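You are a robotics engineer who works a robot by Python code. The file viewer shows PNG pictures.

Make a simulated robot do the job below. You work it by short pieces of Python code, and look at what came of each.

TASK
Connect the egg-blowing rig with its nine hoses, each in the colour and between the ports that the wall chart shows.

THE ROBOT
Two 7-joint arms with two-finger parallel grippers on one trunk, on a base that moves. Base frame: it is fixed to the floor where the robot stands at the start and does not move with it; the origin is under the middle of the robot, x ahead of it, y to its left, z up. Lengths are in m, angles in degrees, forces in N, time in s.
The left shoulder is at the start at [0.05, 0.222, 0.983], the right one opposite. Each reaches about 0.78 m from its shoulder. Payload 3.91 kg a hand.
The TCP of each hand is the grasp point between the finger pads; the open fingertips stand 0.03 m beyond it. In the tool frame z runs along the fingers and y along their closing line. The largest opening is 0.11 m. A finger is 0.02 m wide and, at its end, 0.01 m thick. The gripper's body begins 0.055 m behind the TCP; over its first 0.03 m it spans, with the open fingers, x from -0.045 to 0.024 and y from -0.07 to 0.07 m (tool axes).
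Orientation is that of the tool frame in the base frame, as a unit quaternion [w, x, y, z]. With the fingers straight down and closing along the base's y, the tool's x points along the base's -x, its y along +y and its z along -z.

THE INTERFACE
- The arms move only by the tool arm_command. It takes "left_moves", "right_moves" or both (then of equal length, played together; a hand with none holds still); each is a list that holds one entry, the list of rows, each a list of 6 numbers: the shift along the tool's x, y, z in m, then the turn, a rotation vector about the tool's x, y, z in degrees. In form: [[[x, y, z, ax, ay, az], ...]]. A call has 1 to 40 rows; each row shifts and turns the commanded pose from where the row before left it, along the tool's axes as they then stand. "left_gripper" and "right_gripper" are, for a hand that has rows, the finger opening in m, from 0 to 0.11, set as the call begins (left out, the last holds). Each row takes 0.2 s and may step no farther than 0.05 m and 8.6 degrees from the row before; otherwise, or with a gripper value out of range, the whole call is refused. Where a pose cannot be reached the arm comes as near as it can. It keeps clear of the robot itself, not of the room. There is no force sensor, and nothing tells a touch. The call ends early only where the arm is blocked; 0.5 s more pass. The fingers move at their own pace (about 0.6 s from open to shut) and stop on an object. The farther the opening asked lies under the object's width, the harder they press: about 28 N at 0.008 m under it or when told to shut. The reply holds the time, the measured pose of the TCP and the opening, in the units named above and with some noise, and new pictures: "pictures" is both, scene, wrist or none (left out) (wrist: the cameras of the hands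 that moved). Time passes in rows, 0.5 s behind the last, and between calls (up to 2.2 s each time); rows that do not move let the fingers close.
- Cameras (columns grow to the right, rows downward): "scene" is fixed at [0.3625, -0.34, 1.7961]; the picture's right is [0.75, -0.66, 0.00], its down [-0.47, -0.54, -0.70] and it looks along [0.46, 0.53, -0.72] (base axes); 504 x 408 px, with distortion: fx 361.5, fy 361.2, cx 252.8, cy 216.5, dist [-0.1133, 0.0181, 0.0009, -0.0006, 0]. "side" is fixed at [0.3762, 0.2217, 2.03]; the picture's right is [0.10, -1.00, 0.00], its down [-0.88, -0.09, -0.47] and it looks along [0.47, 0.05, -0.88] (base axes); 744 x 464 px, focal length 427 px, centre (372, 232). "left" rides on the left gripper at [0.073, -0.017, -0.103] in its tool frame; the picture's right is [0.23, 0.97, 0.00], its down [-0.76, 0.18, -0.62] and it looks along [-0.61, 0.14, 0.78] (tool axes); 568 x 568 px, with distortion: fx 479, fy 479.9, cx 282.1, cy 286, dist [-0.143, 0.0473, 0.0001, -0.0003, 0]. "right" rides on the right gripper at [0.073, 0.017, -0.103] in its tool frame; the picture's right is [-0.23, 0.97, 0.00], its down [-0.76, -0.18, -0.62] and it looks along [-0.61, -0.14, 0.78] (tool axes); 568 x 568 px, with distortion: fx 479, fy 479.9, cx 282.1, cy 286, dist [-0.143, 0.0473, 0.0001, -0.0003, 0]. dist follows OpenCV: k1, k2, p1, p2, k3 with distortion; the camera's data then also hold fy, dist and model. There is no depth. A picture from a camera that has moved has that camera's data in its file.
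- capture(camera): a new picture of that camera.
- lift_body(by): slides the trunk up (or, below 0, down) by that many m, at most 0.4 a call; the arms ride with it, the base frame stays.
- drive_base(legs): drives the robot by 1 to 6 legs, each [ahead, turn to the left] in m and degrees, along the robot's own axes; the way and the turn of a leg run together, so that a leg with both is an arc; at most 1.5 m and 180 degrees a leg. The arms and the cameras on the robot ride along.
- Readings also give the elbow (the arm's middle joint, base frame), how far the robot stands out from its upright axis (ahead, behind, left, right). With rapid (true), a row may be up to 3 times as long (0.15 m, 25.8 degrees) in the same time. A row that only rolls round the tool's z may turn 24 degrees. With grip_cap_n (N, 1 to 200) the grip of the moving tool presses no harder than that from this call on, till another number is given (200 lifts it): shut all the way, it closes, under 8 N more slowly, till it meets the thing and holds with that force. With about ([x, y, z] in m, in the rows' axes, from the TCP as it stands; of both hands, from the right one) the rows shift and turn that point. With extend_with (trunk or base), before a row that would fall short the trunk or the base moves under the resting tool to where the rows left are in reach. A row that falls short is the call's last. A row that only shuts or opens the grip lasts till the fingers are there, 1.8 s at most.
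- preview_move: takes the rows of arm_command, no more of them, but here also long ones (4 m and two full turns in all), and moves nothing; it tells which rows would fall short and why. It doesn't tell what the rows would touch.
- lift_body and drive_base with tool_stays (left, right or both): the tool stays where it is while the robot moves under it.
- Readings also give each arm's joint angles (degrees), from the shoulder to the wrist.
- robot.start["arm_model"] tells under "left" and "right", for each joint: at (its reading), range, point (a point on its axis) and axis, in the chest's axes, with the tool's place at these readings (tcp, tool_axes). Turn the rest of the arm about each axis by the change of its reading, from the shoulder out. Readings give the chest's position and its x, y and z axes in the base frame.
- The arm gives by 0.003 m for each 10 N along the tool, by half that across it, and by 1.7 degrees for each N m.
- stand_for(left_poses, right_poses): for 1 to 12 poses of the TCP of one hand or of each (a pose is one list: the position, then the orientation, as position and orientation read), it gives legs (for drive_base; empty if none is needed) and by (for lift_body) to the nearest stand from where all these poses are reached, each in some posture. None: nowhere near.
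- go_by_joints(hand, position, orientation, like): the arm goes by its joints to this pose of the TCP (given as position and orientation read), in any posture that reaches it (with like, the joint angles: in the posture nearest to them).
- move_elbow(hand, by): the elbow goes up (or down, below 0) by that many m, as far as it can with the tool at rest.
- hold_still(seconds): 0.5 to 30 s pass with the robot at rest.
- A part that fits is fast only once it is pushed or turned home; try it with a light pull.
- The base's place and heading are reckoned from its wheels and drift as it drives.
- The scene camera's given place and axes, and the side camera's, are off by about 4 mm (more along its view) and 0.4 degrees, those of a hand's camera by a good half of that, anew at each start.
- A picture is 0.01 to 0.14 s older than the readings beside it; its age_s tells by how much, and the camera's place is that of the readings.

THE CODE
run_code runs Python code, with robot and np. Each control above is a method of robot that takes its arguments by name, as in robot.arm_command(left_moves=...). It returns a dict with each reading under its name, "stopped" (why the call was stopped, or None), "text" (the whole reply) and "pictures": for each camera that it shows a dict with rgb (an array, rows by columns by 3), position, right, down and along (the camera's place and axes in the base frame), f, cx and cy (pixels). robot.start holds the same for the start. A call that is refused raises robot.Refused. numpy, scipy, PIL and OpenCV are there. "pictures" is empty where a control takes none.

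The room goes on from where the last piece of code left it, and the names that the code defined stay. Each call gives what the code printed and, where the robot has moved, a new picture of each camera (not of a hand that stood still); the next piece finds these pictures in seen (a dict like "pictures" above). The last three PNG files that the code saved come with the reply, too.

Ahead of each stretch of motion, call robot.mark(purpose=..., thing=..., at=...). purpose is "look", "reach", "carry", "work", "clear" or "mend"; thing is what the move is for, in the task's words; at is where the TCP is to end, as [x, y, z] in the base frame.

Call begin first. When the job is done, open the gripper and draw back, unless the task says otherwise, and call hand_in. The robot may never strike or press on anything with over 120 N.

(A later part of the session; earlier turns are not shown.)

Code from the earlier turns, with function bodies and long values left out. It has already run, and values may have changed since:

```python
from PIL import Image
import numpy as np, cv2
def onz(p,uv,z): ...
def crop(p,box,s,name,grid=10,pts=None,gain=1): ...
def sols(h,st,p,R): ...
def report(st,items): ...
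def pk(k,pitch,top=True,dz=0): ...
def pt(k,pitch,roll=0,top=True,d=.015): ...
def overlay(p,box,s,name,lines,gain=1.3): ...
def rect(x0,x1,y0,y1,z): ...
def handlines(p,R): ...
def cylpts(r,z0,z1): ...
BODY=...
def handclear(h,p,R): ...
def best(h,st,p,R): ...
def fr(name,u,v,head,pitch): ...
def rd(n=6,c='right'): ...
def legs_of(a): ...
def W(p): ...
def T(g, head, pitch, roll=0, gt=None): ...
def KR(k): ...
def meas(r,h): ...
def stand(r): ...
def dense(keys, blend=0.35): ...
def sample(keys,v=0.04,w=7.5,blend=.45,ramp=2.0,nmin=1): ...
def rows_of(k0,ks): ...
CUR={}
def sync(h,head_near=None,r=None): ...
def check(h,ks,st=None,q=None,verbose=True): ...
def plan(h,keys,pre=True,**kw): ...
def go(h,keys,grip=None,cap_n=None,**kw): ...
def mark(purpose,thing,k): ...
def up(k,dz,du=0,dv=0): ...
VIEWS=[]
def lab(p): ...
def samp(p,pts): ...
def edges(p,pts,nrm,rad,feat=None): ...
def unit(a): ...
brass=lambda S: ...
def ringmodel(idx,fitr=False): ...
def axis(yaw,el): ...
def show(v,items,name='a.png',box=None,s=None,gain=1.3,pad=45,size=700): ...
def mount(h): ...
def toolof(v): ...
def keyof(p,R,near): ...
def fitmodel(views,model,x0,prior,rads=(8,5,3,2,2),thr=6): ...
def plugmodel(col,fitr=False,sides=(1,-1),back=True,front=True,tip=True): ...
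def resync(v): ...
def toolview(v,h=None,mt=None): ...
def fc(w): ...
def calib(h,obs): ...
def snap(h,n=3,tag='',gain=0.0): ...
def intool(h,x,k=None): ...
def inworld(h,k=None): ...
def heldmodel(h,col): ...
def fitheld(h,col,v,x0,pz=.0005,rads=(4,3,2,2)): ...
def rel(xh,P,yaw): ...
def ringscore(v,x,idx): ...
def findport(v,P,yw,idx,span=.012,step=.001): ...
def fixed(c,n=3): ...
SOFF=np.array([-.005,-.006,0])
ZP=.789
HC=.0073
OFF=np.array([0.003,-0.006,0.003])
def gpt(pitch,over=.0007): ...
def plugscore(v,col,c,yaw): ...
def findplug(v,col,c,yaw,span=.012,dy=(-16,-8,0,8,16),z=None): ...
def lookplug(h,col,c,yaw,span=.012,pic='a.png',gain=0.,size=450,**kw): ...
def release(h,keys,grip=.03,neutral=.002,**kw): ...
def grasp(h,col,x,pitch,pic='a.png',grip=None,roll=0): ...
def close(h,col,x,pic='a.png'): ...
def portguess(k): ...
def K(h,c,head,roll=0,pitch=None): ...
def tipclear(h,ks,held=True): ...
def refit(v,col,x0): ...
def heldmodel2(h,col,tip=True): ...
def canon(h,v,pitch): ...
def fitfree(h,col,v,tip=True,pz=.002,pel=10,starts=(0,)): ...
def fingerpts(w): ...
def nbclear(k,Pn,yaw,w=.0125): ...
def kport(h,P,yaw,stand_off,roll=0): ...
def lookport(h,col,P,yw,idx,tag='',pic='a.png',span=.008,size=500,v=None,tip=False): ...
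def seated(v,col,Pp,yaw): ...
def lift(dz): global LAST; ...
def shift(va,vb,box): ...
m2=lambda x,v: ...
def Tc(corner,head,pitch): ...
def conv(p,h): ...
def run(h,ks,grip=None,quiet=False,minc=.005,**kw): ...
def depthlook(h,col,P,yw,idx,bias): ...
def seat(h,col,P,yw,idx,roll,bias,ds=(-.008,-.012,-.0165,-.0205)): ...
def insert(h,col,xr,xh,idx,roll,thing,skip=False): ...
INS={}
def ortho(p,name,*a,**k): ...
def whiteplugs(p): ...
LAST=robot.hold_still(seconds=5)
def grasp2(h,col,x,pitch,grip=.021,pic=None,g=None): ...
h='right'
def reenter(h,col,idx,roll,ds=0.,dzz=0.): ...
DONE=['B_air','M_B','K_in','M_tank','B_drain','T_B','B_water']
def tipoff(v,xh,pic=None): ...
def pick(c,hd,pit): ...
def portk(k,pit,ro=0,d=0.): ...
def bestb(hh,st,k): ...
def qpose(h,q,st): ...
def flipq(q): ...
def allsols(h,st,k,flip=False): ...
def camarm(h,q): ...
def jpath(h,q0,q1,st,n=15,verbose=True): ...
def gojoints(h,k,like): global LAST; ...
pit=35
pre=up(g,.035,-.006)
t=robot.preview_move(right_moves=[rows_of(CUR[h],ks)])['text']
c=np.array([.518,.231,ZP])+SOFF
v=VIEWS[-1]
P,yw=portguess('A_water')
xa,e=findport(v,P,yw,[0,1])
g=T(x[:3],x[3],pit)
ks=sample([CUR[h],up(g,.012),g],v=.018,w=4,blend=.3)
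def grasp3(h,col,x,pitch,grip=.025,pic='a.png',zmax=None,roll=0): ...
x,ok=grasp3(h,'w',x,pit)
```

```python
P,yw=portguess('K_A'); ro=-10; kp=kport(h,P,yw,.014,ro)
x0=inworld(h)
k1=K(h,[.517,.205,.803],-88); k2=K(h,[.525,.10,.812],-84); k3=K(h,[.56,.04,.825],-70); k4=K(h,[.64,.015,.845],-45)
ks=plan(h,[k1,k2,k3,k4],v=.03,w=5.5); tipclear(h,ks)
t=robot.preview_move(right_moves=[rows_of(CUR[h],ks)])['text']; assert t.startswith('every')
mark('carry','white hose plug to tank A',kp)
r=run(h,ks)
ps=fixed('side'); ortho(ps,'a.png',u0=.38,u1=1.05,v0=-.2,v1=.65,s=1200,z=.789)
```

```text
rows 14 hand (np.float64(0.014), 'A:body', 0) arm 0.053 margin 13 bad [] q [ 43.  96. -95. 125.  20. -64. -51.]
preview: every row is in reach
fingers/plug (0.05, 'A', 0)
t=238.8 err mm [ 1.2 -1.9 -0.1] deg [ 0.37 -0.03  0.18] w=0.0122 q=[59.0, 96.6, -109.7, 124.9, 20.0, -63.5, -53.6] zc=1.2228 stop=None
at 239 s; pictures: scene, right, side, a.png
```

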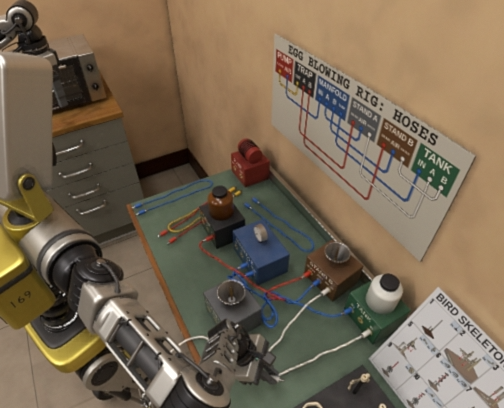

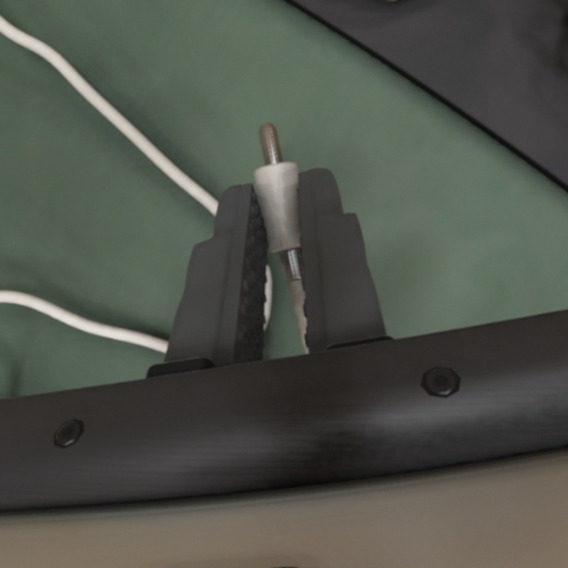

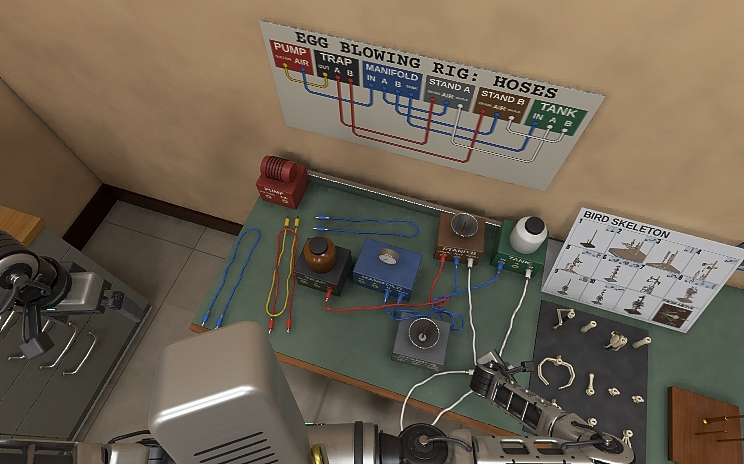

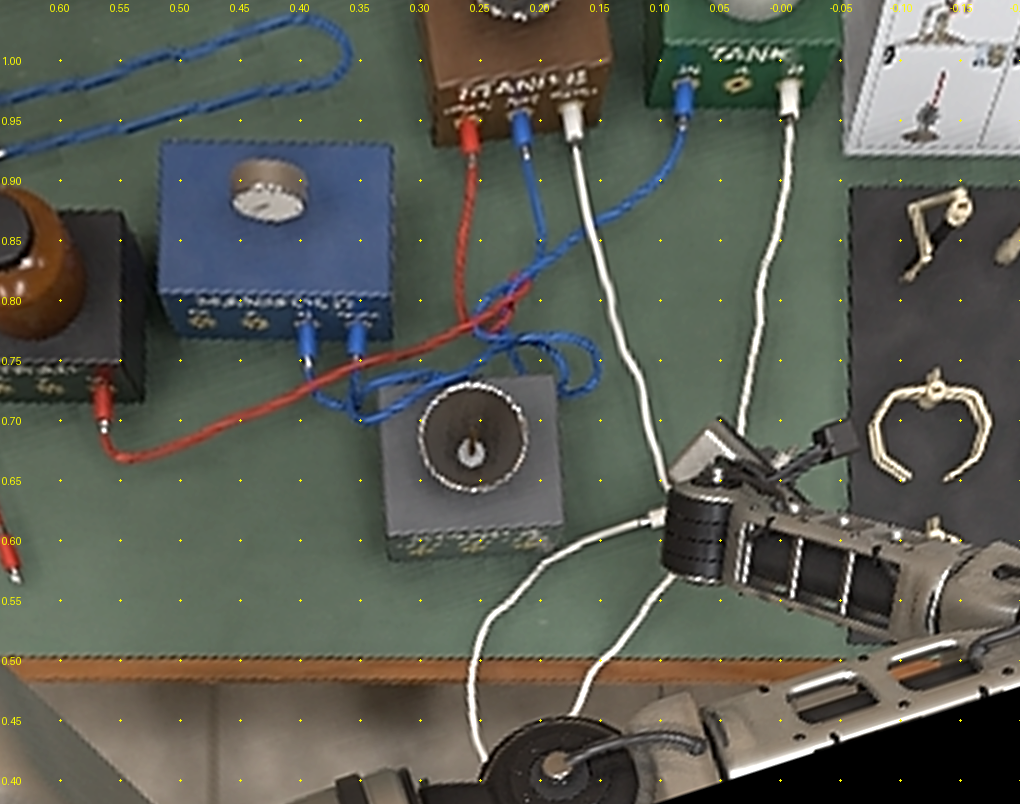

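```python
k5=K(h,[.74,.018,.86],-20,-4); k6=K(h,[.85,.032,.845],-4,-10)
ks=plan(h,[k5,k6,kp],v=.03,w=5.5); tipclear(h,ks)
t=robot.preview_move(right_moves=[rows_of(CUR[h],list(ks)+[kport(h,P,yw,-.023,ro)])])['text']; print(t); assert t.startswith('every')
r=run(h,ks)
v=snap(h,gain=.7); print(v['err'])
xr,xh=lookport(h,'w',P,yw,[-1,0,1],tip=True); print(tipoff(VIEWS[-1],xh))
ps=fixed('side'); ortho(ps,'b.png',u0=.38,u1=1.05,v0=-.2,v1=.45,s=1200,z=.789)
```

```text
rows 13 hand (np.float64(0.05), 'Kcyl:cam', 12) arm 0.111 margin 20 bad [] q [  58.   65.  -89.   65.   52.  -34. -135.]
preview: every row is in reach
fingers/plug (0.017, 'K', 12)
every row is in reach
t=241.9 err mm [0.1 0.4 2. ] deg [ 0.33 -0.07  0.04] w=0.0124 q=[67.8, 64.7, -104.3, 64.8, 54.8, -29.9, -130.4] zc=1.2245 stop=None
[ 0.0003 -0.0001  0.0019 -0.0515  0.0906  0.3705]
  free fit [-0.  -0.4  0.5 -2.4  5.4] (0.23, 32, 41)
port [ 0.9556  0.0358  0.8242 -0.5113] (0.18, 100, 120) plug moved [-0.2 -0.3  0.  -1.6 -0. ] (0.19, 31, 41) tip rel [-13.89  -0.95   0.84] yaw/el rel -1.8 0.3 err [ 0.1 -0.   0.6]
(array([-0.38,  2.39]), np.float64(0.18))
at 242 s; pictures: scene, right, side, a.png, b.png
```

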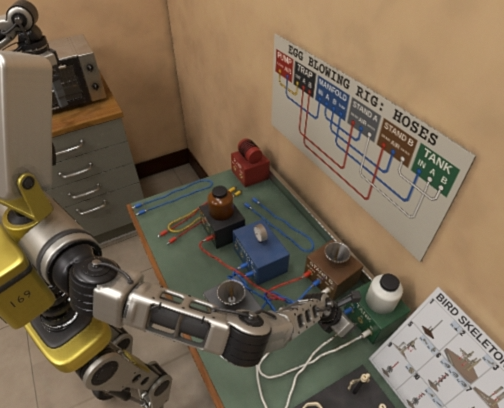

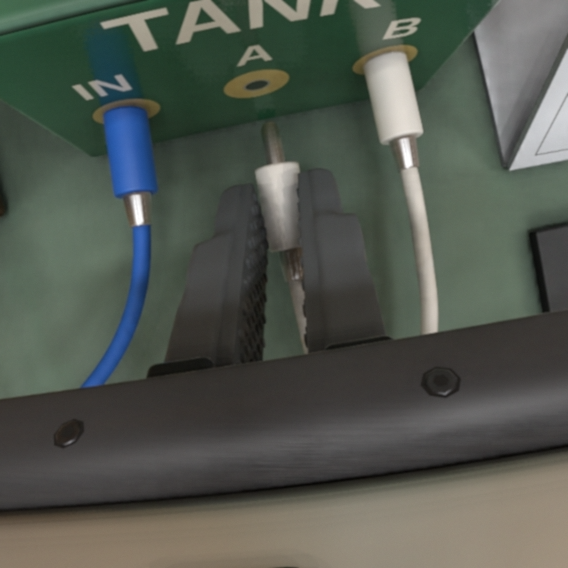

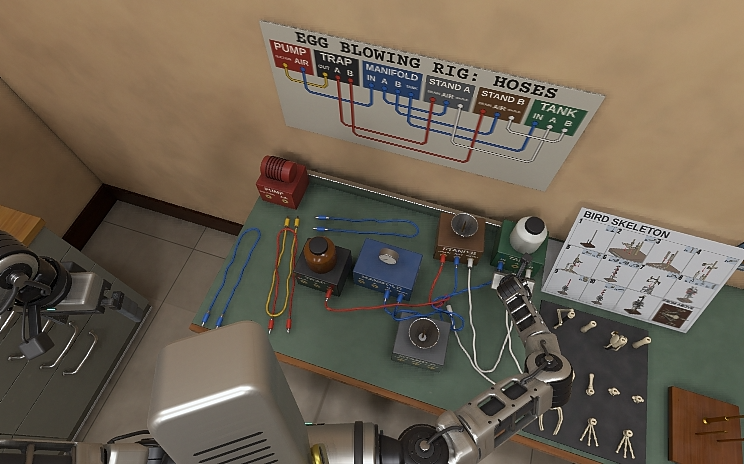

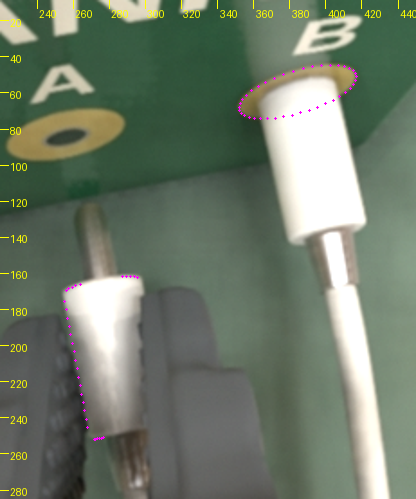

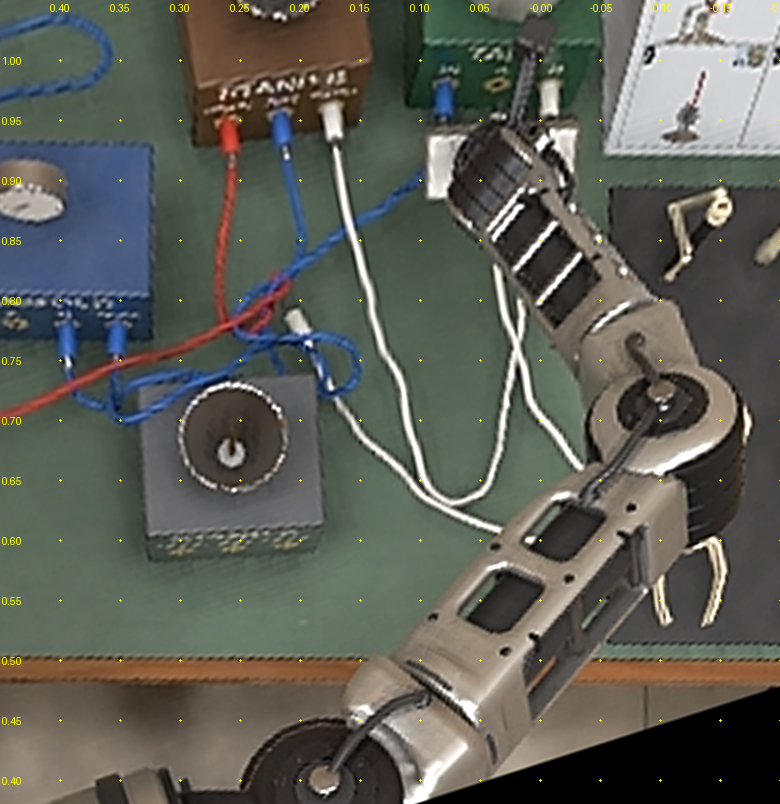

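```python
ok=insert(h,'w',xr,xh,[-1,0,1],ro,'white hose plug into tank A')
```

```text
free fit [ 0.  -0.   0.5 -0.6  3.3] (0.24, 31, 32)
port [ 0.9565  0.0357  0.8258 -0.783 ] (0.25, 96, 120) plug moved [ 0.   0.   0.  -0.1 -0. ] (0.22, 30, 32) tip rel [-2.88  0.13 -0.95] yaw/el rel 0.2 0.0 err [ 0.2 -0.2 -2.7]
port [ 0.9563  0.0355  0.8258 -0.5966] (0.19, 94, 120) plug moved [ 0.   0.  -0.  -0.2  0. ] (0.15, 25, 32) tip rel [-1.75  0.23  0.59] yaw/el rel -0.1 0.0 err [ 1.2  0.9 -1.8]
  free fit [-0.1  0.2 -0.1  1.2 -1.8] (0.11, 30, 32)
port [ 0.9581  0.0359  0.8254 -0.6067] (0.24, 84, 120) plug moved [-0.1  0.1  0.   0.9 -0. ] (0.19, 30, 32) tip rel [2.52 0.2  0.92] yaw/el rel 1.0 -0.2 err [-1.4  0.5 -1.8]
depth 12.04 (coarse 12.0) [-0.21  0.71] (0.78, 39, 120) slip -0.3 lag 8.1 err [-7.4  0.7 -1.6]
depth 12.70 (coarse 12.6) [-0.12  0.84] (0.49, 52, 120) slip -0.5 lag 9.8 err [-9.7  0.2 -1.6]
depth 12.50 (coarse 12.6) [-0.26  0.88] (0.7, 37, 120) slip -0.5 lag 12.5 err [-11.3   0.2  -1.4]
NOT HOME
at 247 s; pictures: scene, right, left, side, a.png
```

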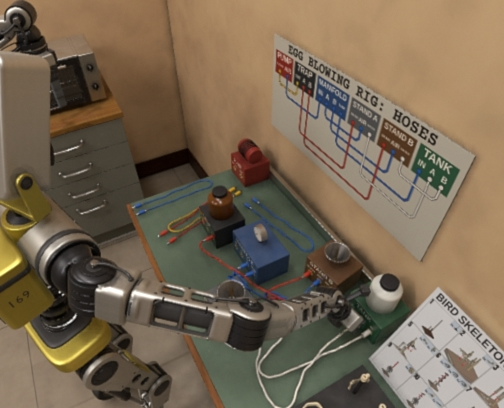

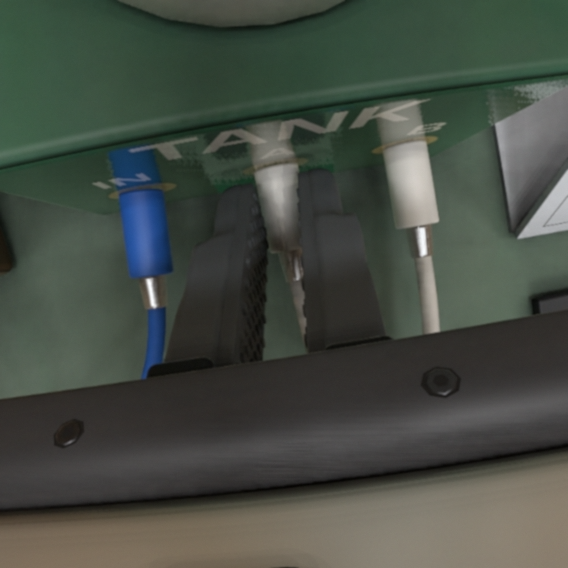

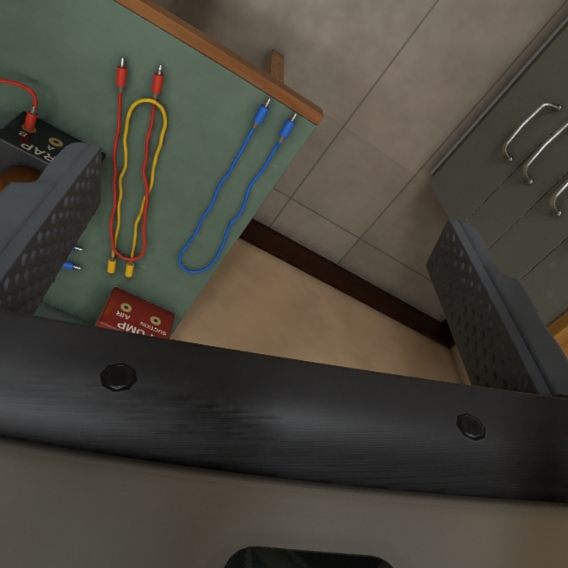

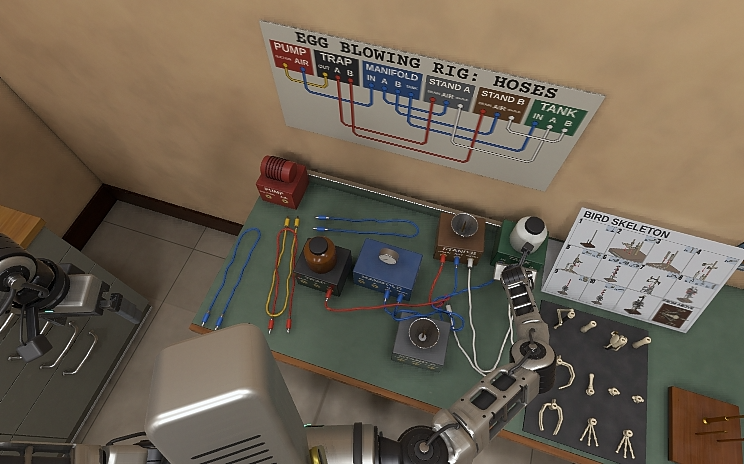

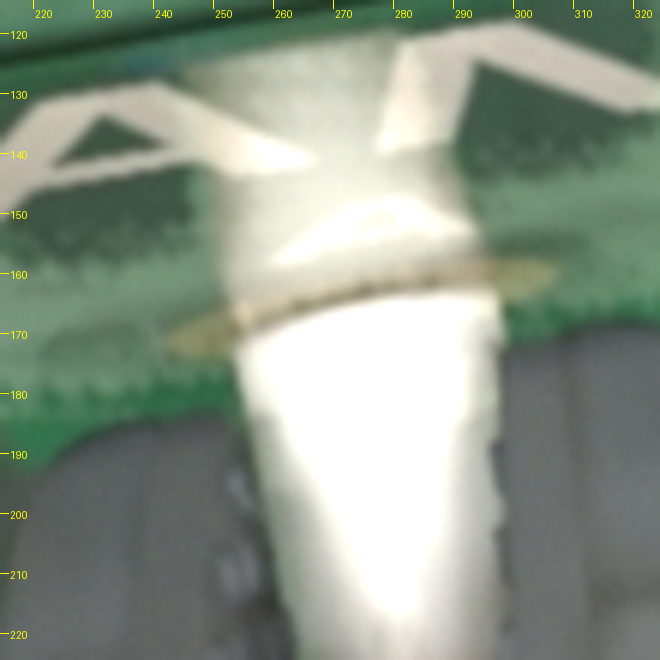

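```python
v0=VIEWS[-1]
Pp,ywp=INS['P'],INS['yw']
run(h,[kport(h,Pp,ywp,d_,ro) for d_ in(-.02,-.015,-.0112)],quiet=True)
r2=depthlook(h,'w',Pp,ywp,[-1,0,1],INS['r'])
v1=VIEWS[-1]
a=crop(v0,(90,125,450,215),3.5,None,gain=1.5); b=crop(v1,(90,125,450,215),3.5,None,gain=1.5)
im=Image.new('RGB',(a.width,a.height*2)); im.paste(a,(0,0)); im.paste(b,(0,a.height)); im.save('a.png')
```

```text
depth 12.76 (coarse 12.6) [0.1  0.84] (0.91, 40, 120) slip -0.5 lag -2.1 err [ 1.4  0.7 -2.5]
at 247 s; pictures: scene, left, side, a.png
```

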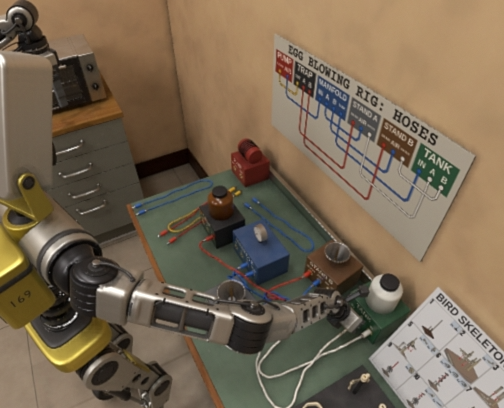

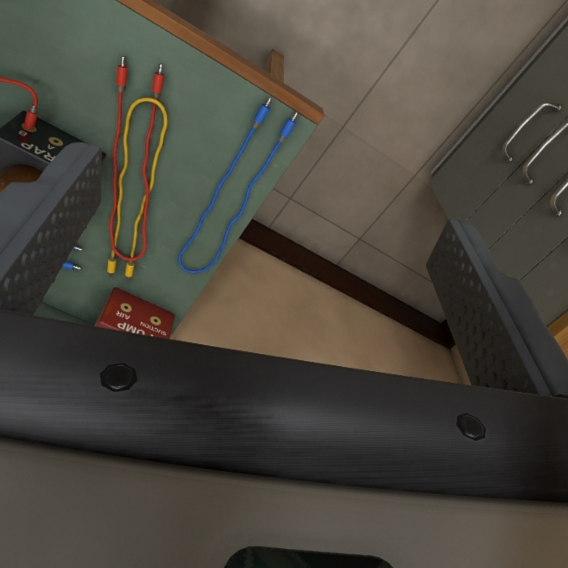

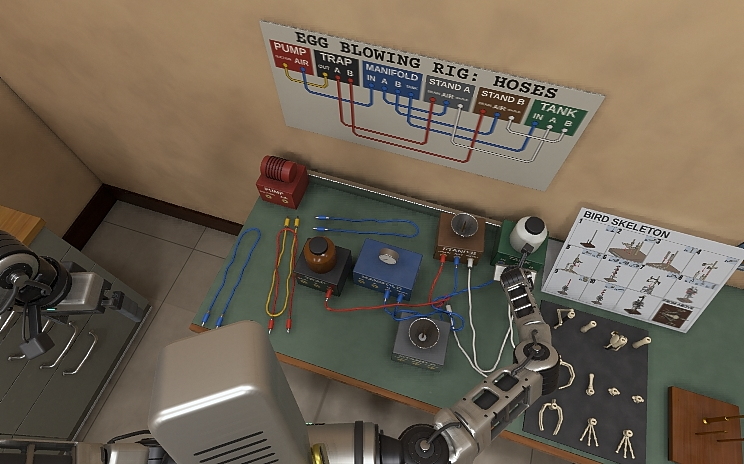

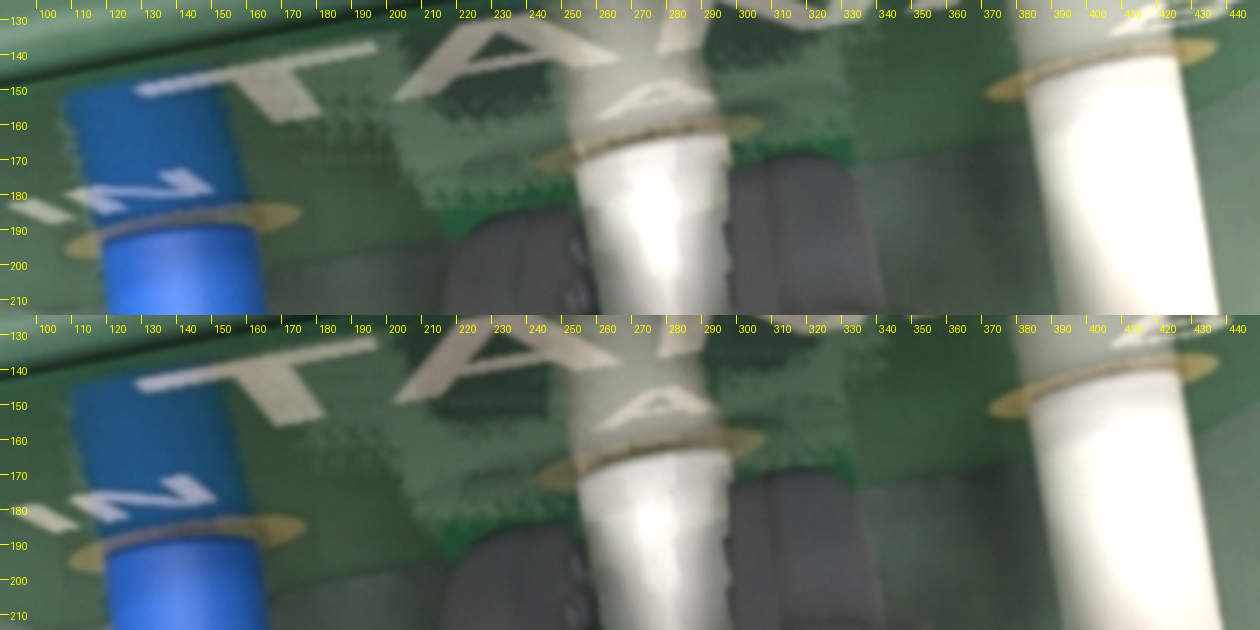

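```python
DONE.append('K_A')
ps=fixed('side',5); ortho(ps,'a.png',u0=.5,u1=.92,v0=-.15,v1=.40,s=2200,z=.787)
pc=fixed('scene',5); ortho(pc,'b.png',u0=.5,u1=.92,v0=-.15,v1=.40,s=2200,z=.787)
```

```text
at 247 s; pictures: a.png, b.png
```

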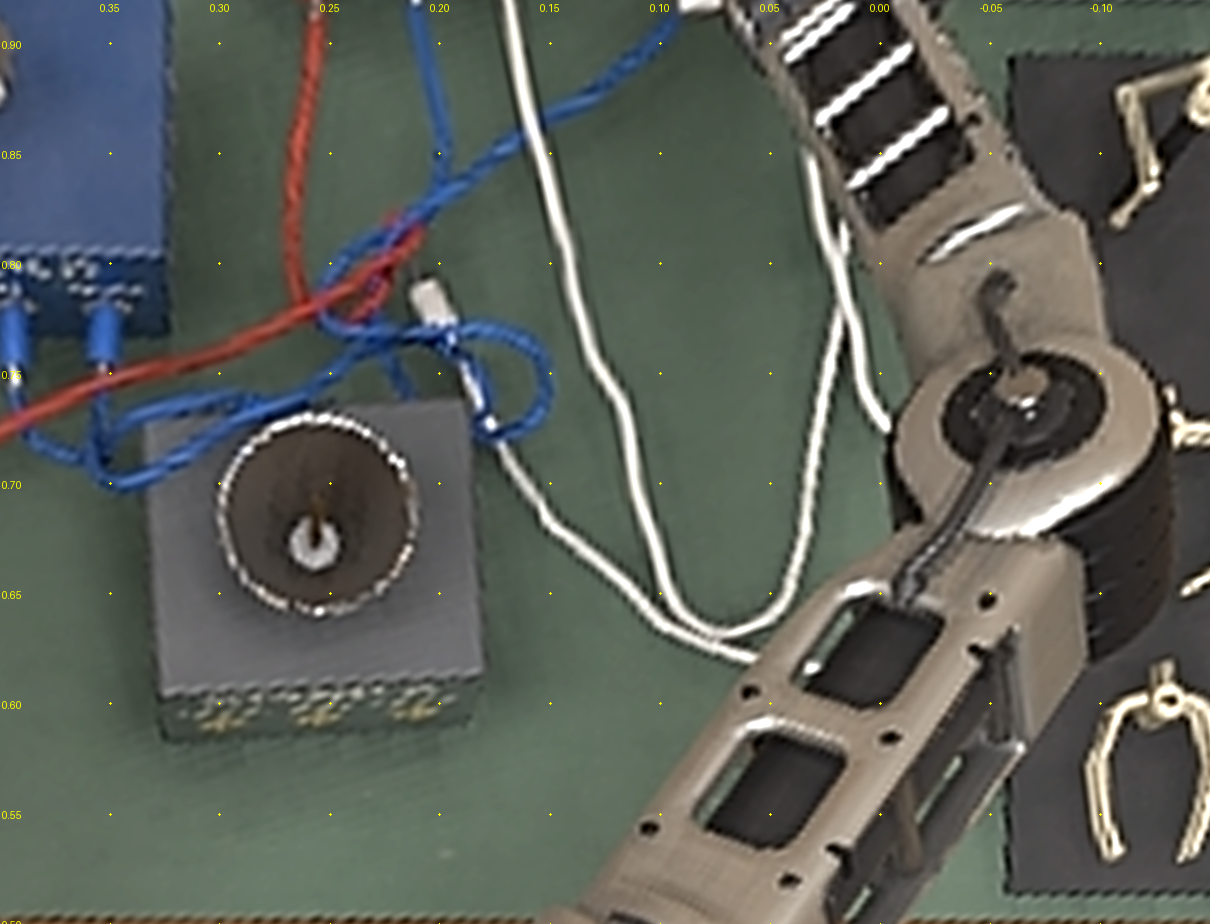

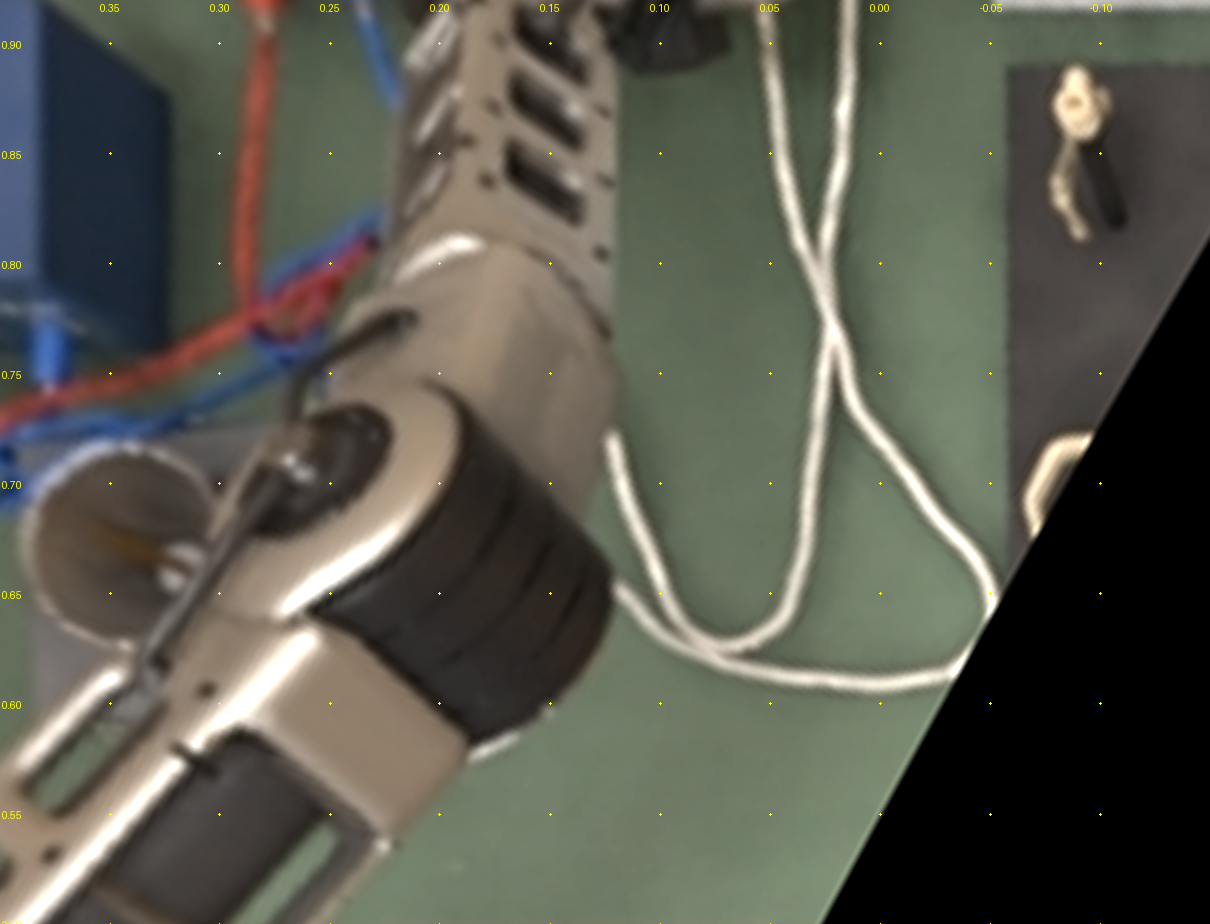

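```python
st=stand(LAST); st2=(.14,.42,-20,1.2)
def bothb(h,st,k):
    o=[]
    for f in (False,True):
        S_=[s for s in allsols(h,st,k,f) if (s[0][5]<0)==f and s[0][1]>-15]
        o.append(max(S_,key=lambda s:s[1])[:2] if S_ else None)
    return o
for nm,c,hd in [('pinch',(.70,.162),33),('pinch2',(.685,.152),40),('pinch3',(.668,.135),44),('drop',(.51,.083),35),('drop2',(.50,.1),50),('plug',(.585,.135),35),('plug2',(.56,.17),50)]:
  for pit in (36,48):
    k=Tc(np.r_[c[0],c[1],.7825]+SOFF,hd,pit); print(nm,pit,np.round(handclear(h,k[:3]-OFF,KR(k))[0],3),'here',bothb(h,st,k),'st2',bothb(h,st2,k))
```

```text
pinch 36 -0.004 here [(array([ -34.,   63.,   -1.,  108., -132.,   28.,    9.]), 32), (array([  20.,   85.,  -72.,  108.,    8.,  -15., -110.]), 36)] st2 [(array([ 66.,  18., -95.,  51., -83.,  33., -29.]), 41), (array([ 68.,  18., -97.,  51., 100., -32., 151.]), 21)]
pinch 48 0.005 here [(array([ -40.,   52.,    6.,  106., -122.,   17.,  -12.]), 26), (array([-21.,  81., -36., 106., -56., -16., -54.]), 38)] st2 [(array([ 63.,  23., -95.,  55., -66.,  21., -47.]), 46), (array([ 61.,  23., -91.,  55., 109., -22., 135.]), 37)]
pinch2 36 0.011 here [(array([ -37.,   81.,  -13.,  107., -137.,   11.,   24.]), 27), (array([  19.,   88.,  -75.,  107.,    3.,   -8., -111.]), 37)] st2 [(array([ 65.,  21., -92.,  51., -76.,  37., -43.]), 44), (array([ 64.,  21., -89.,  51., 101., -38., 138.]), 34)]
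pinch2 48 0.021 here [(array([ -46.,   71.,   -3.,  103.,    4.,    2., -128.]), 20), (array([ 33.,  87., -97., 103., -88., -20., -22.]), 41)] st2 [(array([ 61.,  25., -89.,  53., -59.,  29., -63.]), 48), (array([ 55.,  24., -77.,  53., 108., -33., 121.]), 47)]
pinch3 36 0.03 here [None, (array([  9.,  90., -68., 106., -49.,  -3., -62.]), 38)] st2 [(array([ 65.,  24., -91.,  53., -73.,  40., -50.]), 47), (array([ 63.,  24., -86.,  53., 102., -42., 130.]), 42)]
pinch3 48 0.034 here [(array([ -55.,   80.,   -3.,  102.,   49.,   13., -170.]), 2), (array([  33.,   89.,  -99.,  102., -106.,  -22.,   -7.]), 42)] st2 [(array([ 59.,  28., -87.,  54., -56.,  34., -70.]), 51), (array([ 53.,  27., -71.,  54., 108., -40., 114.]), 50)]
drop 36 0.047 here [None, (array([   9.,   98., -101.,  118.,  -80.,  -37.,  -34.]), 26)] st2 [(array([  43.,   56.,  -73.,   96., -104.,   36.,  -23.]), 48), (array([ 46.,  57., -78.,  96.,  77., -34., 158.]), 14)]
drop 48 0.038 here [(array([-47.,  -4.,  54., 110., -95.,  66., -85.]), 19), (array([ -6.,  92., -95., 110., -92., -55., -25.]), 34)] st2 [(array([ 36.,  59., -70.,  94., -83.,  23., -46.]), 50), (array([ 53.,  60., -93.,  94., 111., -14., 127.]), 45)]
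drop2 36 0.047 here [None, (array([  5.,  98., -96., 116., -95., -31., -32.]), 28)] st2 [(array([ 43.,  55., -72.,  93., -91.,  42., -46.]), 51), (array([ 18.,  41., -30.,  93.,  71., -65., 129.]), 43)]
drop2 48 0.038 here [None, (array([   8.,   93., -105.,  108., -108.,  -48.,  -22.]), 36)] st2 [(array([ 34.,  56., -64.,  89., -71.,  37., -70.]), 55), (array([ 16.,  45., -33.,  89.,  90., -53., 114.]), 55)]
plug 36 0.047 here [None, (array([ 14.,  94., -88., 120., -52., -25., -57.]), 24)] st2 [(array([  50.,   41.,  -76.,   85., -109.,   40.,  -16.]), 55), (array([ 42.,  39., -64.,  85.,  67., -46., 161.]), 11)]
plug 48 0.034 here [(array([ -51.,   15.,   32.,  114., -101.,   42.,  -63.]), 15), (array([ -4.,  91., -79., 114., -79., -40., -34.]), 30)] st2 [(array([ 43.,  44., -73.,  85., -98.,  26., -31.]), 59), (array([  71.,   43., -115.,   85.,  117.,   -5.,  136.]), 32)]
plug2 36 0.047 here [None, (array([ 19.,  93., -93., 121., -58., -19., -64.]), 23)] st2 [(array([  49.,   41.,  -76.,   87., -100.,   44.,  -34.]), 57), (array([ 22.,  22., -28.,  87.,  55., -72., 133.]), 39)]
plug2 48 0.034 here [None, (array([ -3.,  90., -79., 115., -94., -33., -32.]), 29)] st2 [(array([ 42.,  43., -70.,  85., -84.,  35., -54.]), 59), (array([ 53.,  45., -87.,  85., 107., -27., 123.]), 49)]
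at 247 s; pictures: none, as the robot has not moved
```

```python
pit=48; cp=np.r_[.683,.150,.7815]+SOFF; g=Tc(cp,40,pit); pre=up(g,.035,-.002,-.004)
k1=np.r_[.86,.035,.905,2,38,-5]; k2=np.r_[.74,.075,.895,22,45,0]
ks=release(h,[k1,k2,pre],v=.035,w=6); tipclear(h,ks[4:],False)
q=None
for k in ks[::2]: q=check(h,[k],None,q)
t=robot.preview_move(right_moves=[rows_of(CUR[h],list(ks)+[g])])['text']; print(t)
```

```text
rows 14 hand (np.float64(0.021), 'Kcyl:cam', 0) arm 0.102 margin 1 bad [11] q [  67.   94. -127.  109.  -90.  -15.  -21.]
fingers/plug (0.024, 'A', 9)
rows 1 hand (np.float64(0.021), 'Kcyl:cam', 0) arm 0.102 margin 28 bad [] q [  68.   60. -103.   55.   66.  -28. -144.]
rows 1 hand (np.float64(0.027), 'Kcyl:cam', 0) arm 0.109 margin 30 bad [] q [  69.   62. -103.   59.   63.  -30. -142.]
rows 1 hand (np.float64(0.078), 'bones:body', 0) arm 0.138 margin 37 bad [] q [  71.   75. -102.   78.   56.  -32. -135.]
rows 1 hand (np.float64(0.078), 'bones:body', 0) arm 0.139 margin 41 bad [] q [  67.   87. -101.   94.   47.  -23. -131.]
rows 1 hand (np.float64(0.093), 'A:body', 0) arm 0.156 margin 40 bad [] q [  64.   95. -105.  104.   26.  -12. -117.]
rows 1 hand (np.float64(0.069), 'A:body', 0) arm 0.146 margin 11 bad [] q [  89.  100. -136.  109.  -11.   -5.  -93.]
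rows 1 hand (np.float64(0.038), 'A:body', 0) arm 0.124 margin 1 bad [] q [  90.   97. -146.  110.  -88.  -10.  -24.]
every row is in reach
at 247 s; pictures: scene, side
```

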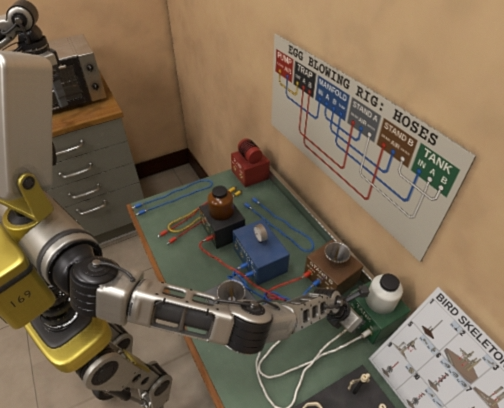

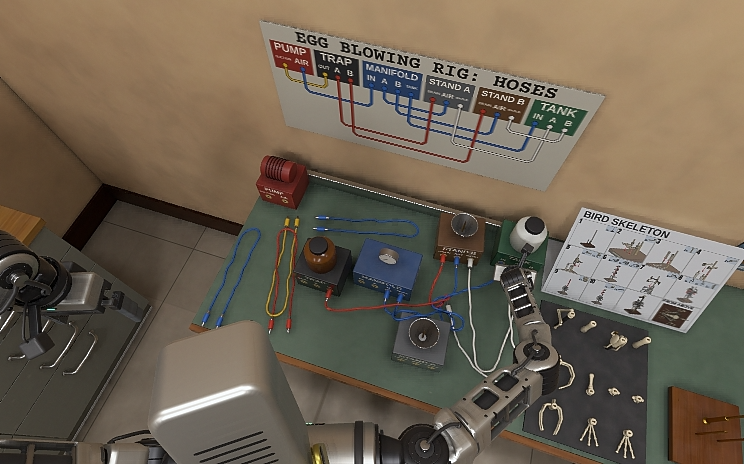

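```python
for p2,h2,p3 in [(58,12,50),(62,15,52),(25,25,48)]:
    g=Tc(cp,40,p3); pre=up(g,.035,-.002,-.004)
    k1=np.r_[.86,.035,.905,2,42 if p2>40 else 35,-5]; k2=np.r_[.74,.075,.895,h2,p2,0]
    ks=release(h,[k1,k2,pre],v=.035,w=6); q=None; Q=[]
    for k in ks: q=check(h,[k],None,q,verbose=False); Q.append(np.round(q[[2,4,5,6]]).astype(int).tolist())
    print(Q[3:])
```

```text
rows 15 hand (np.float64(0.021), 'Kcyl:cam', 0) arm 0.102 margin 28 bad [] q [ 35.  93. -98. 109. -92. -20. -18.]
[[-102, 58, -33, -137], [-100, 50, -30, -130], [-98, 36, -25, -118], [-96, 13, -22, -96], [-98, -15, -22, -70], [-101, -38, -25, -50], [-103, -54, -26, -38], [-103, -65, -25, -32], [-102, -74, -23, -27], [-101, -83, -22, -22], [-100, -90, -21, -19], [-98, -92, -20, -18]]
rows 15 hand (np.float64(0.021), 'Kcyl:cam', 0) arm 0.102 margin 28 bad [] q [ 33.  92. -98. 108. -95. -24. -15.]
[[-102, 58, -33, -137], [-100, 50, -30, -130], [-98, 36, -24, -118], [-96, 12, -21, -96], [-97, -19, -21, -67], [-100, -45, -25, -44], [-102, -62, -29, -31], [-102, -73, -29, -24], [-101, -81, -28, -21], [-100, -88, -26, -18], [-99, -93, -24, -16], [-98, -95, -24, -15]]
rows 15 hand (np.float64(0.021), 'Kcyl:cam', 0) arm 0.102 margin 1 bad [13, 14] q [  91.   98. -146.  109.   57.    8. -171.]
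[[-102, 59, -33, -138], [-100, 59, -33, -139], [-100, 63, -33, -144], [-99, 67, -32, -151], [-98, 72, -32, -158], [-98, 75, -31, -164], [-97, 73, -25, -167], [-97, 66, -16, -164], [-103, 41, -7, -143], [-143, 12, -3, -122], [-146, 6, 0, -120], [-146, 57, 8, -171]]
at 247 s; pictures: none, as the robot has not moved
```

```python
pit=50; g=Tc(cp,40,pit); pre=up(g,.035,-.002,-.004)
k1=np.r_[.86,.035,.905,2,42,-5]; k2=np.r_[.74,.075,.895,12,58,0]
ks=release(h,[k1,k2,pre],v=.035,w=6); tipclear(h,ks[4:],False)
t=robot.preview_move(right_moves=[rows_of(CUR[h],list(ks)+[g])])['text']; assert t.startswith('every'),t
mark('reach','white hose, to draw its free plug out from under the blue loops',g)
r=run(h,ks,grip=.024)
v=snap(h,gain=.7); print(v['err']); crop(v,(0,0,568,400),1.8,'a.png',grid=20,gain=1.3)
```

```text
rows 15 hand (np.float64(0.021), 'Kcyl:cam', 0) arm 0.102 margin 28 bad [] q [ 35.  93. -98. 109. -92. -20. -18.]
fingers/plug (0.024, 'A', 10)
t=250.8 err mm [-0.6 -0.4 -1.9] deg [0.06 0.07 0.05] w=0.0242 q=[49.3, 93.2, -111.1, 108.8, -94.1, -18.8, -16.0] zc=1.2194 stop=None
[-0.0003 -0.0003 -0.0017  0.0116 -0.0074  0.0958]
at 251 s; pictures: scene, right, side, a.png
```

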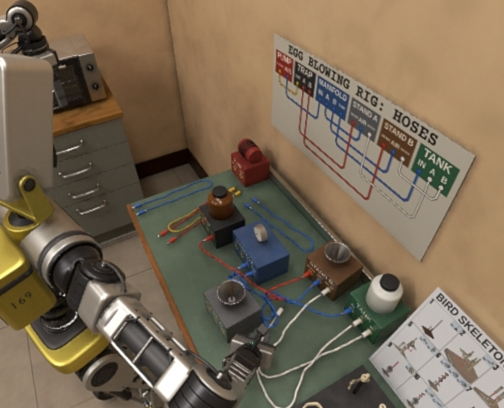

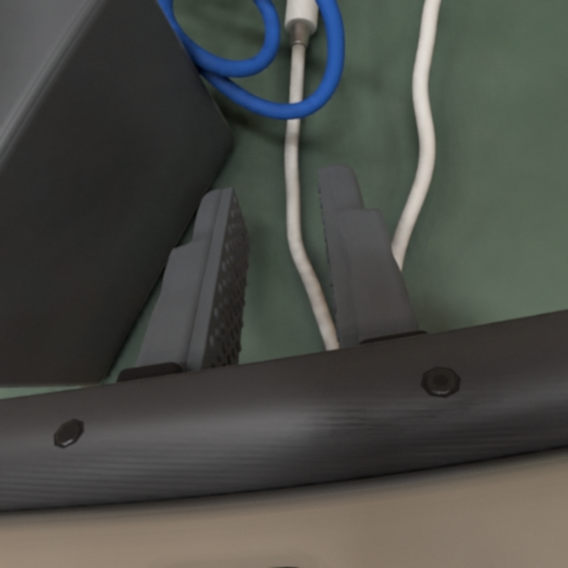

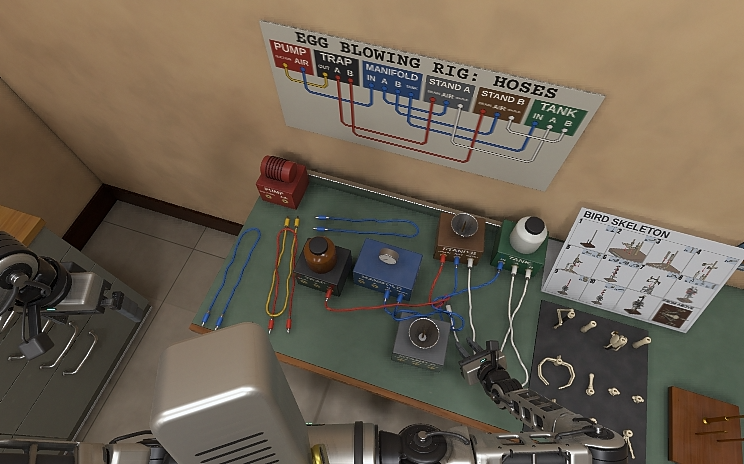

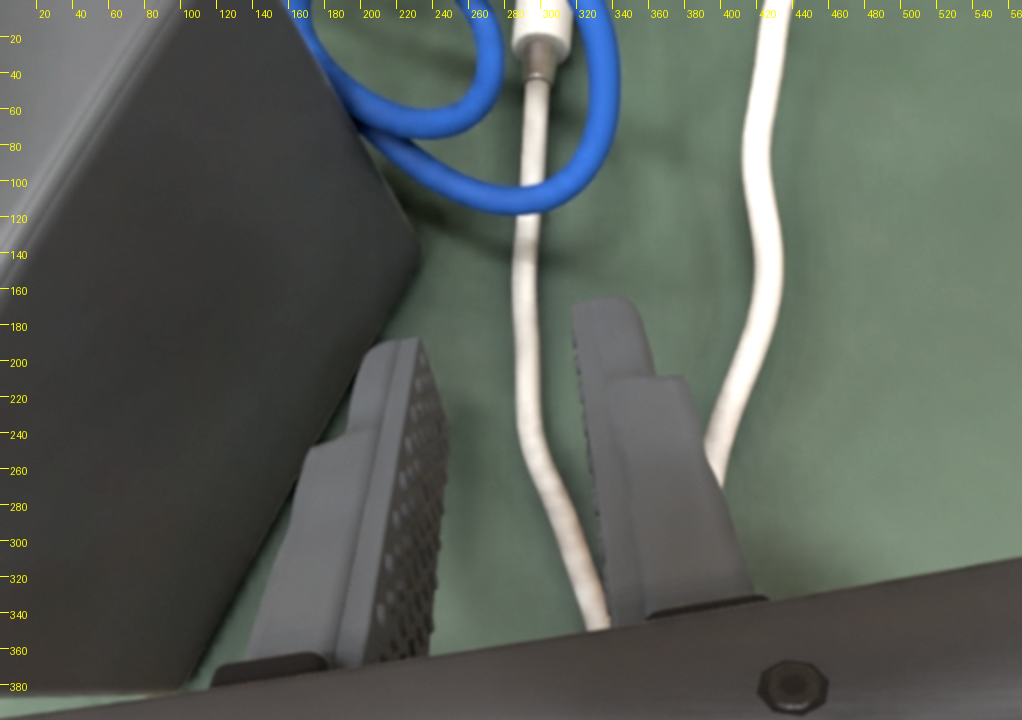

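```python
v=VIEWS[-1]
for px in [(300,28),(297,60),(291,160),(292,200),(294,240),(305,275),(332,348),(429,150),(398,258),(232,140),(100,380)]:
    print(px,np.round(onz(v,np.array(px,float),.785),4))
a=v['rgb'][200,275:310].mean(1); print(np.round(a), np.linalg.norm(onz(v,np.array([292,200.]),.785)-v['position']))
```

```text
(300, 28) [0.7645 0.1936 0.785 ]
(297, 60) [0.7494 0.1861 0.785 ]
(291, 160) [0.7077 0.1639 0.785 ]
(292, 200) [0.6931 0.1546 0.785 ]
(294, 240) [0.6794 0.1454 0.785 ]
(305, 275) [0.6696 0.1345 0.785 ]
(332, 348) [0.651  0.1116 0.785 ]
(429, 150) [0.7366 0.1174 0.785 ]
(398, 258) [0.6924 0.1073 0.785 ]
(232, 140) [0.7042 0.1912 0.785 ]
(100, 380) [0.5914 0.1851 0.785 ]
[ 74.  73.  73.  72.  71.  70.  69.  66.  67.  67.  74. 101. 132. 153. 168. 177. 181. 182. 183. 181. 176. 164. 147. 126.  98.  70.  58.  57.  59.
  63.  66.  70.  72.  73.  75.] 0.19212640604636222
at 251 s; pictures: none, as the robot has not moved
```

```python
g=Tc([.688,.1513,.7818],36,pit); print(handclear(h,g[:3]-OFF,KR(g)))
ks=sample([CUR[h],up(g,.012),g],v=.018,w=4,blend=.3); check(h,ks); tipclear(h,ks,False)
t=robot.preview_move(right_moves=[rows_of(CUR[h],ks)])['text']; assert t.startswith('every'),t
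r=run(h,ks,grip=.018)
v=snap(h); print(v['err']); crop(v,(180,100,400,360),3,'a.png',grid=20,gain=1.3)
if v['err'][2]<.003:
    r=run(h,[CUR[h]],grip=.001)
    v=snap(h); crop(v,(180,100,400,360),3,'b.png',grid=20,gain=1.3)
```

```text
(np.float64(0.013789352080831999), 'A:body')
rows 5 hand (np.float64(0.014), 'A:body', 3) arm 0.087 margin 35 bad [] q [  36.   86. -101.  104.  -77.  -23.  -29.]
fingers/plug (0.014, 'A', 2)
t=252.2 err mm [0.3 0.8 1.6] deg [0.1  0.23 0.21] w=0.0184 q=[47.4, 85.5, -112.0, 104.6, -77.5, -23.5, -28.4] zc=1.2194 stop=None
[-0.      0.      0.0015  0.1825 -0.1273  0.1764]
t=252.7 err mm [-1.   1.3  0.4] deg [0.1  0.23 0.21] w=0.0043 q=[47.3, 85.4, -112.0, 104.5, -77.5, -23.5, -28.3] zc=1.2194 stop=None
at 253 s; pictures: scene, right, side, a.png, b.png
```

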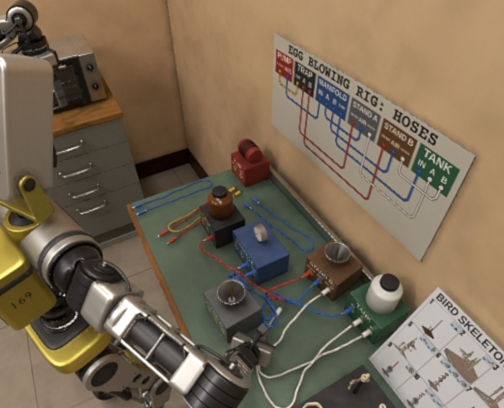

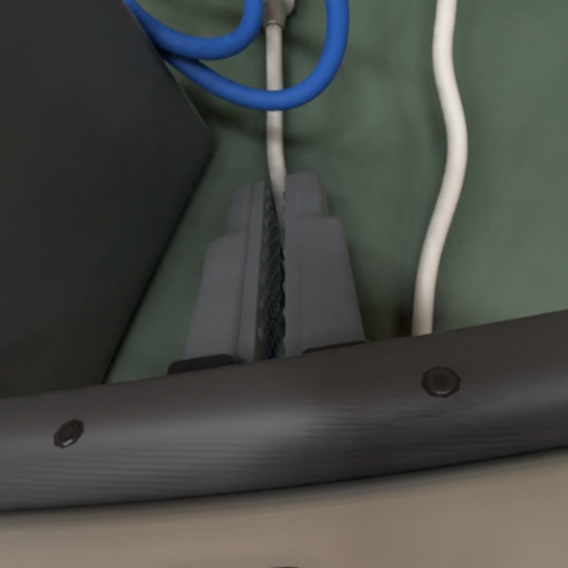

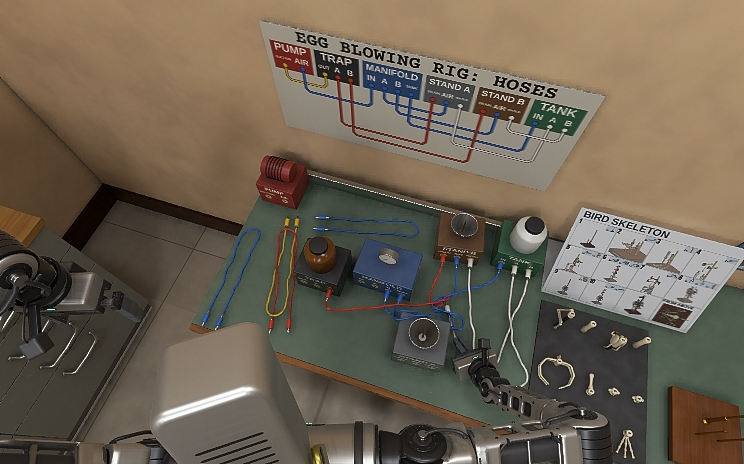

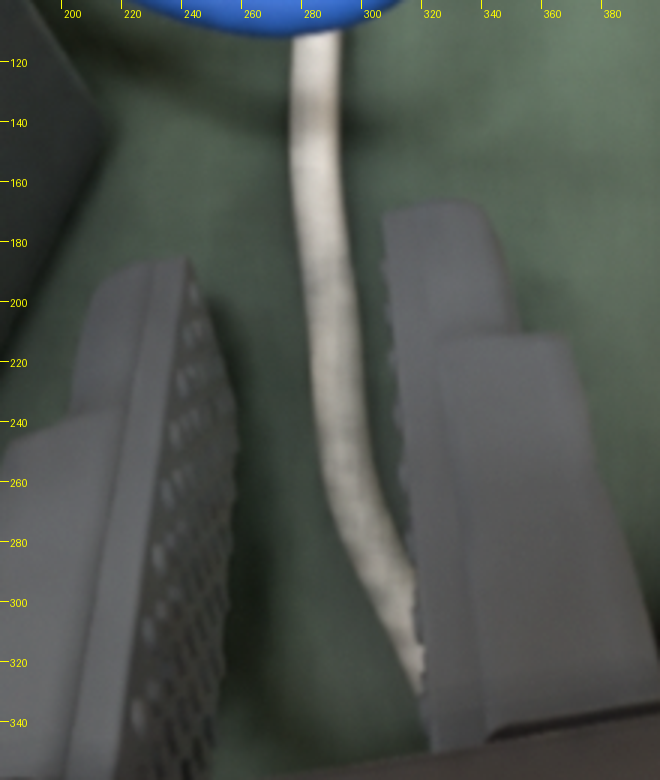

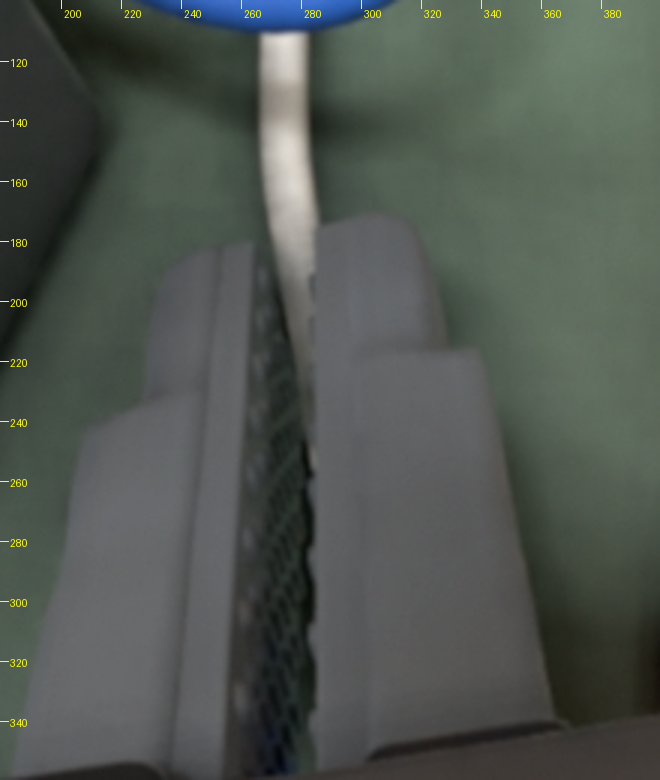

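```python
keys=[Tc([.675,.143,.786],35,pit),Tc([.615,.112,.790],34,pit),Tc([.535,.072,.790],42,pit),Tc([.512,.070,.788],62,pit),Tc([.515,.085,.7825],75,pit)]
ks=plan(h,keys,v=.025,w=5); tipclear(h,ks,False)
t=robot.preview_move(right_moves=[rows_of(CUR[h],ks)])['text']; assert t.startswith('every'),t
mark('work','white hose, drawing its free plug out into the open',keys[-1])
r=run(h,ks)
ps=fixed('side'); ortho(ps,'a.png',u0=.38,u1=.95,v0=-.2,v1=.45,s=1500,z=.787)
```

```text
rows 16 hand (np.float64(0.017), 'A:body', 0) arm 0.092 margin 16 bad [] q [  -2.   94.  -84.   95. -148.  -47.    4.]
preview: every row is in reach
fingers/plug (0.017, 'A', 0)
t=256.3 err mm [ 0.1  0.4 -0.6] deg [-0.08 -0.08  0.  ] w=0.0043 q=[30.1, 93.4, -114.4, 94.2, -151.0, -45.9, 5.8] zc=1.2233 stop=None
at 256 s; pictures: scene, right, side, a.png
```

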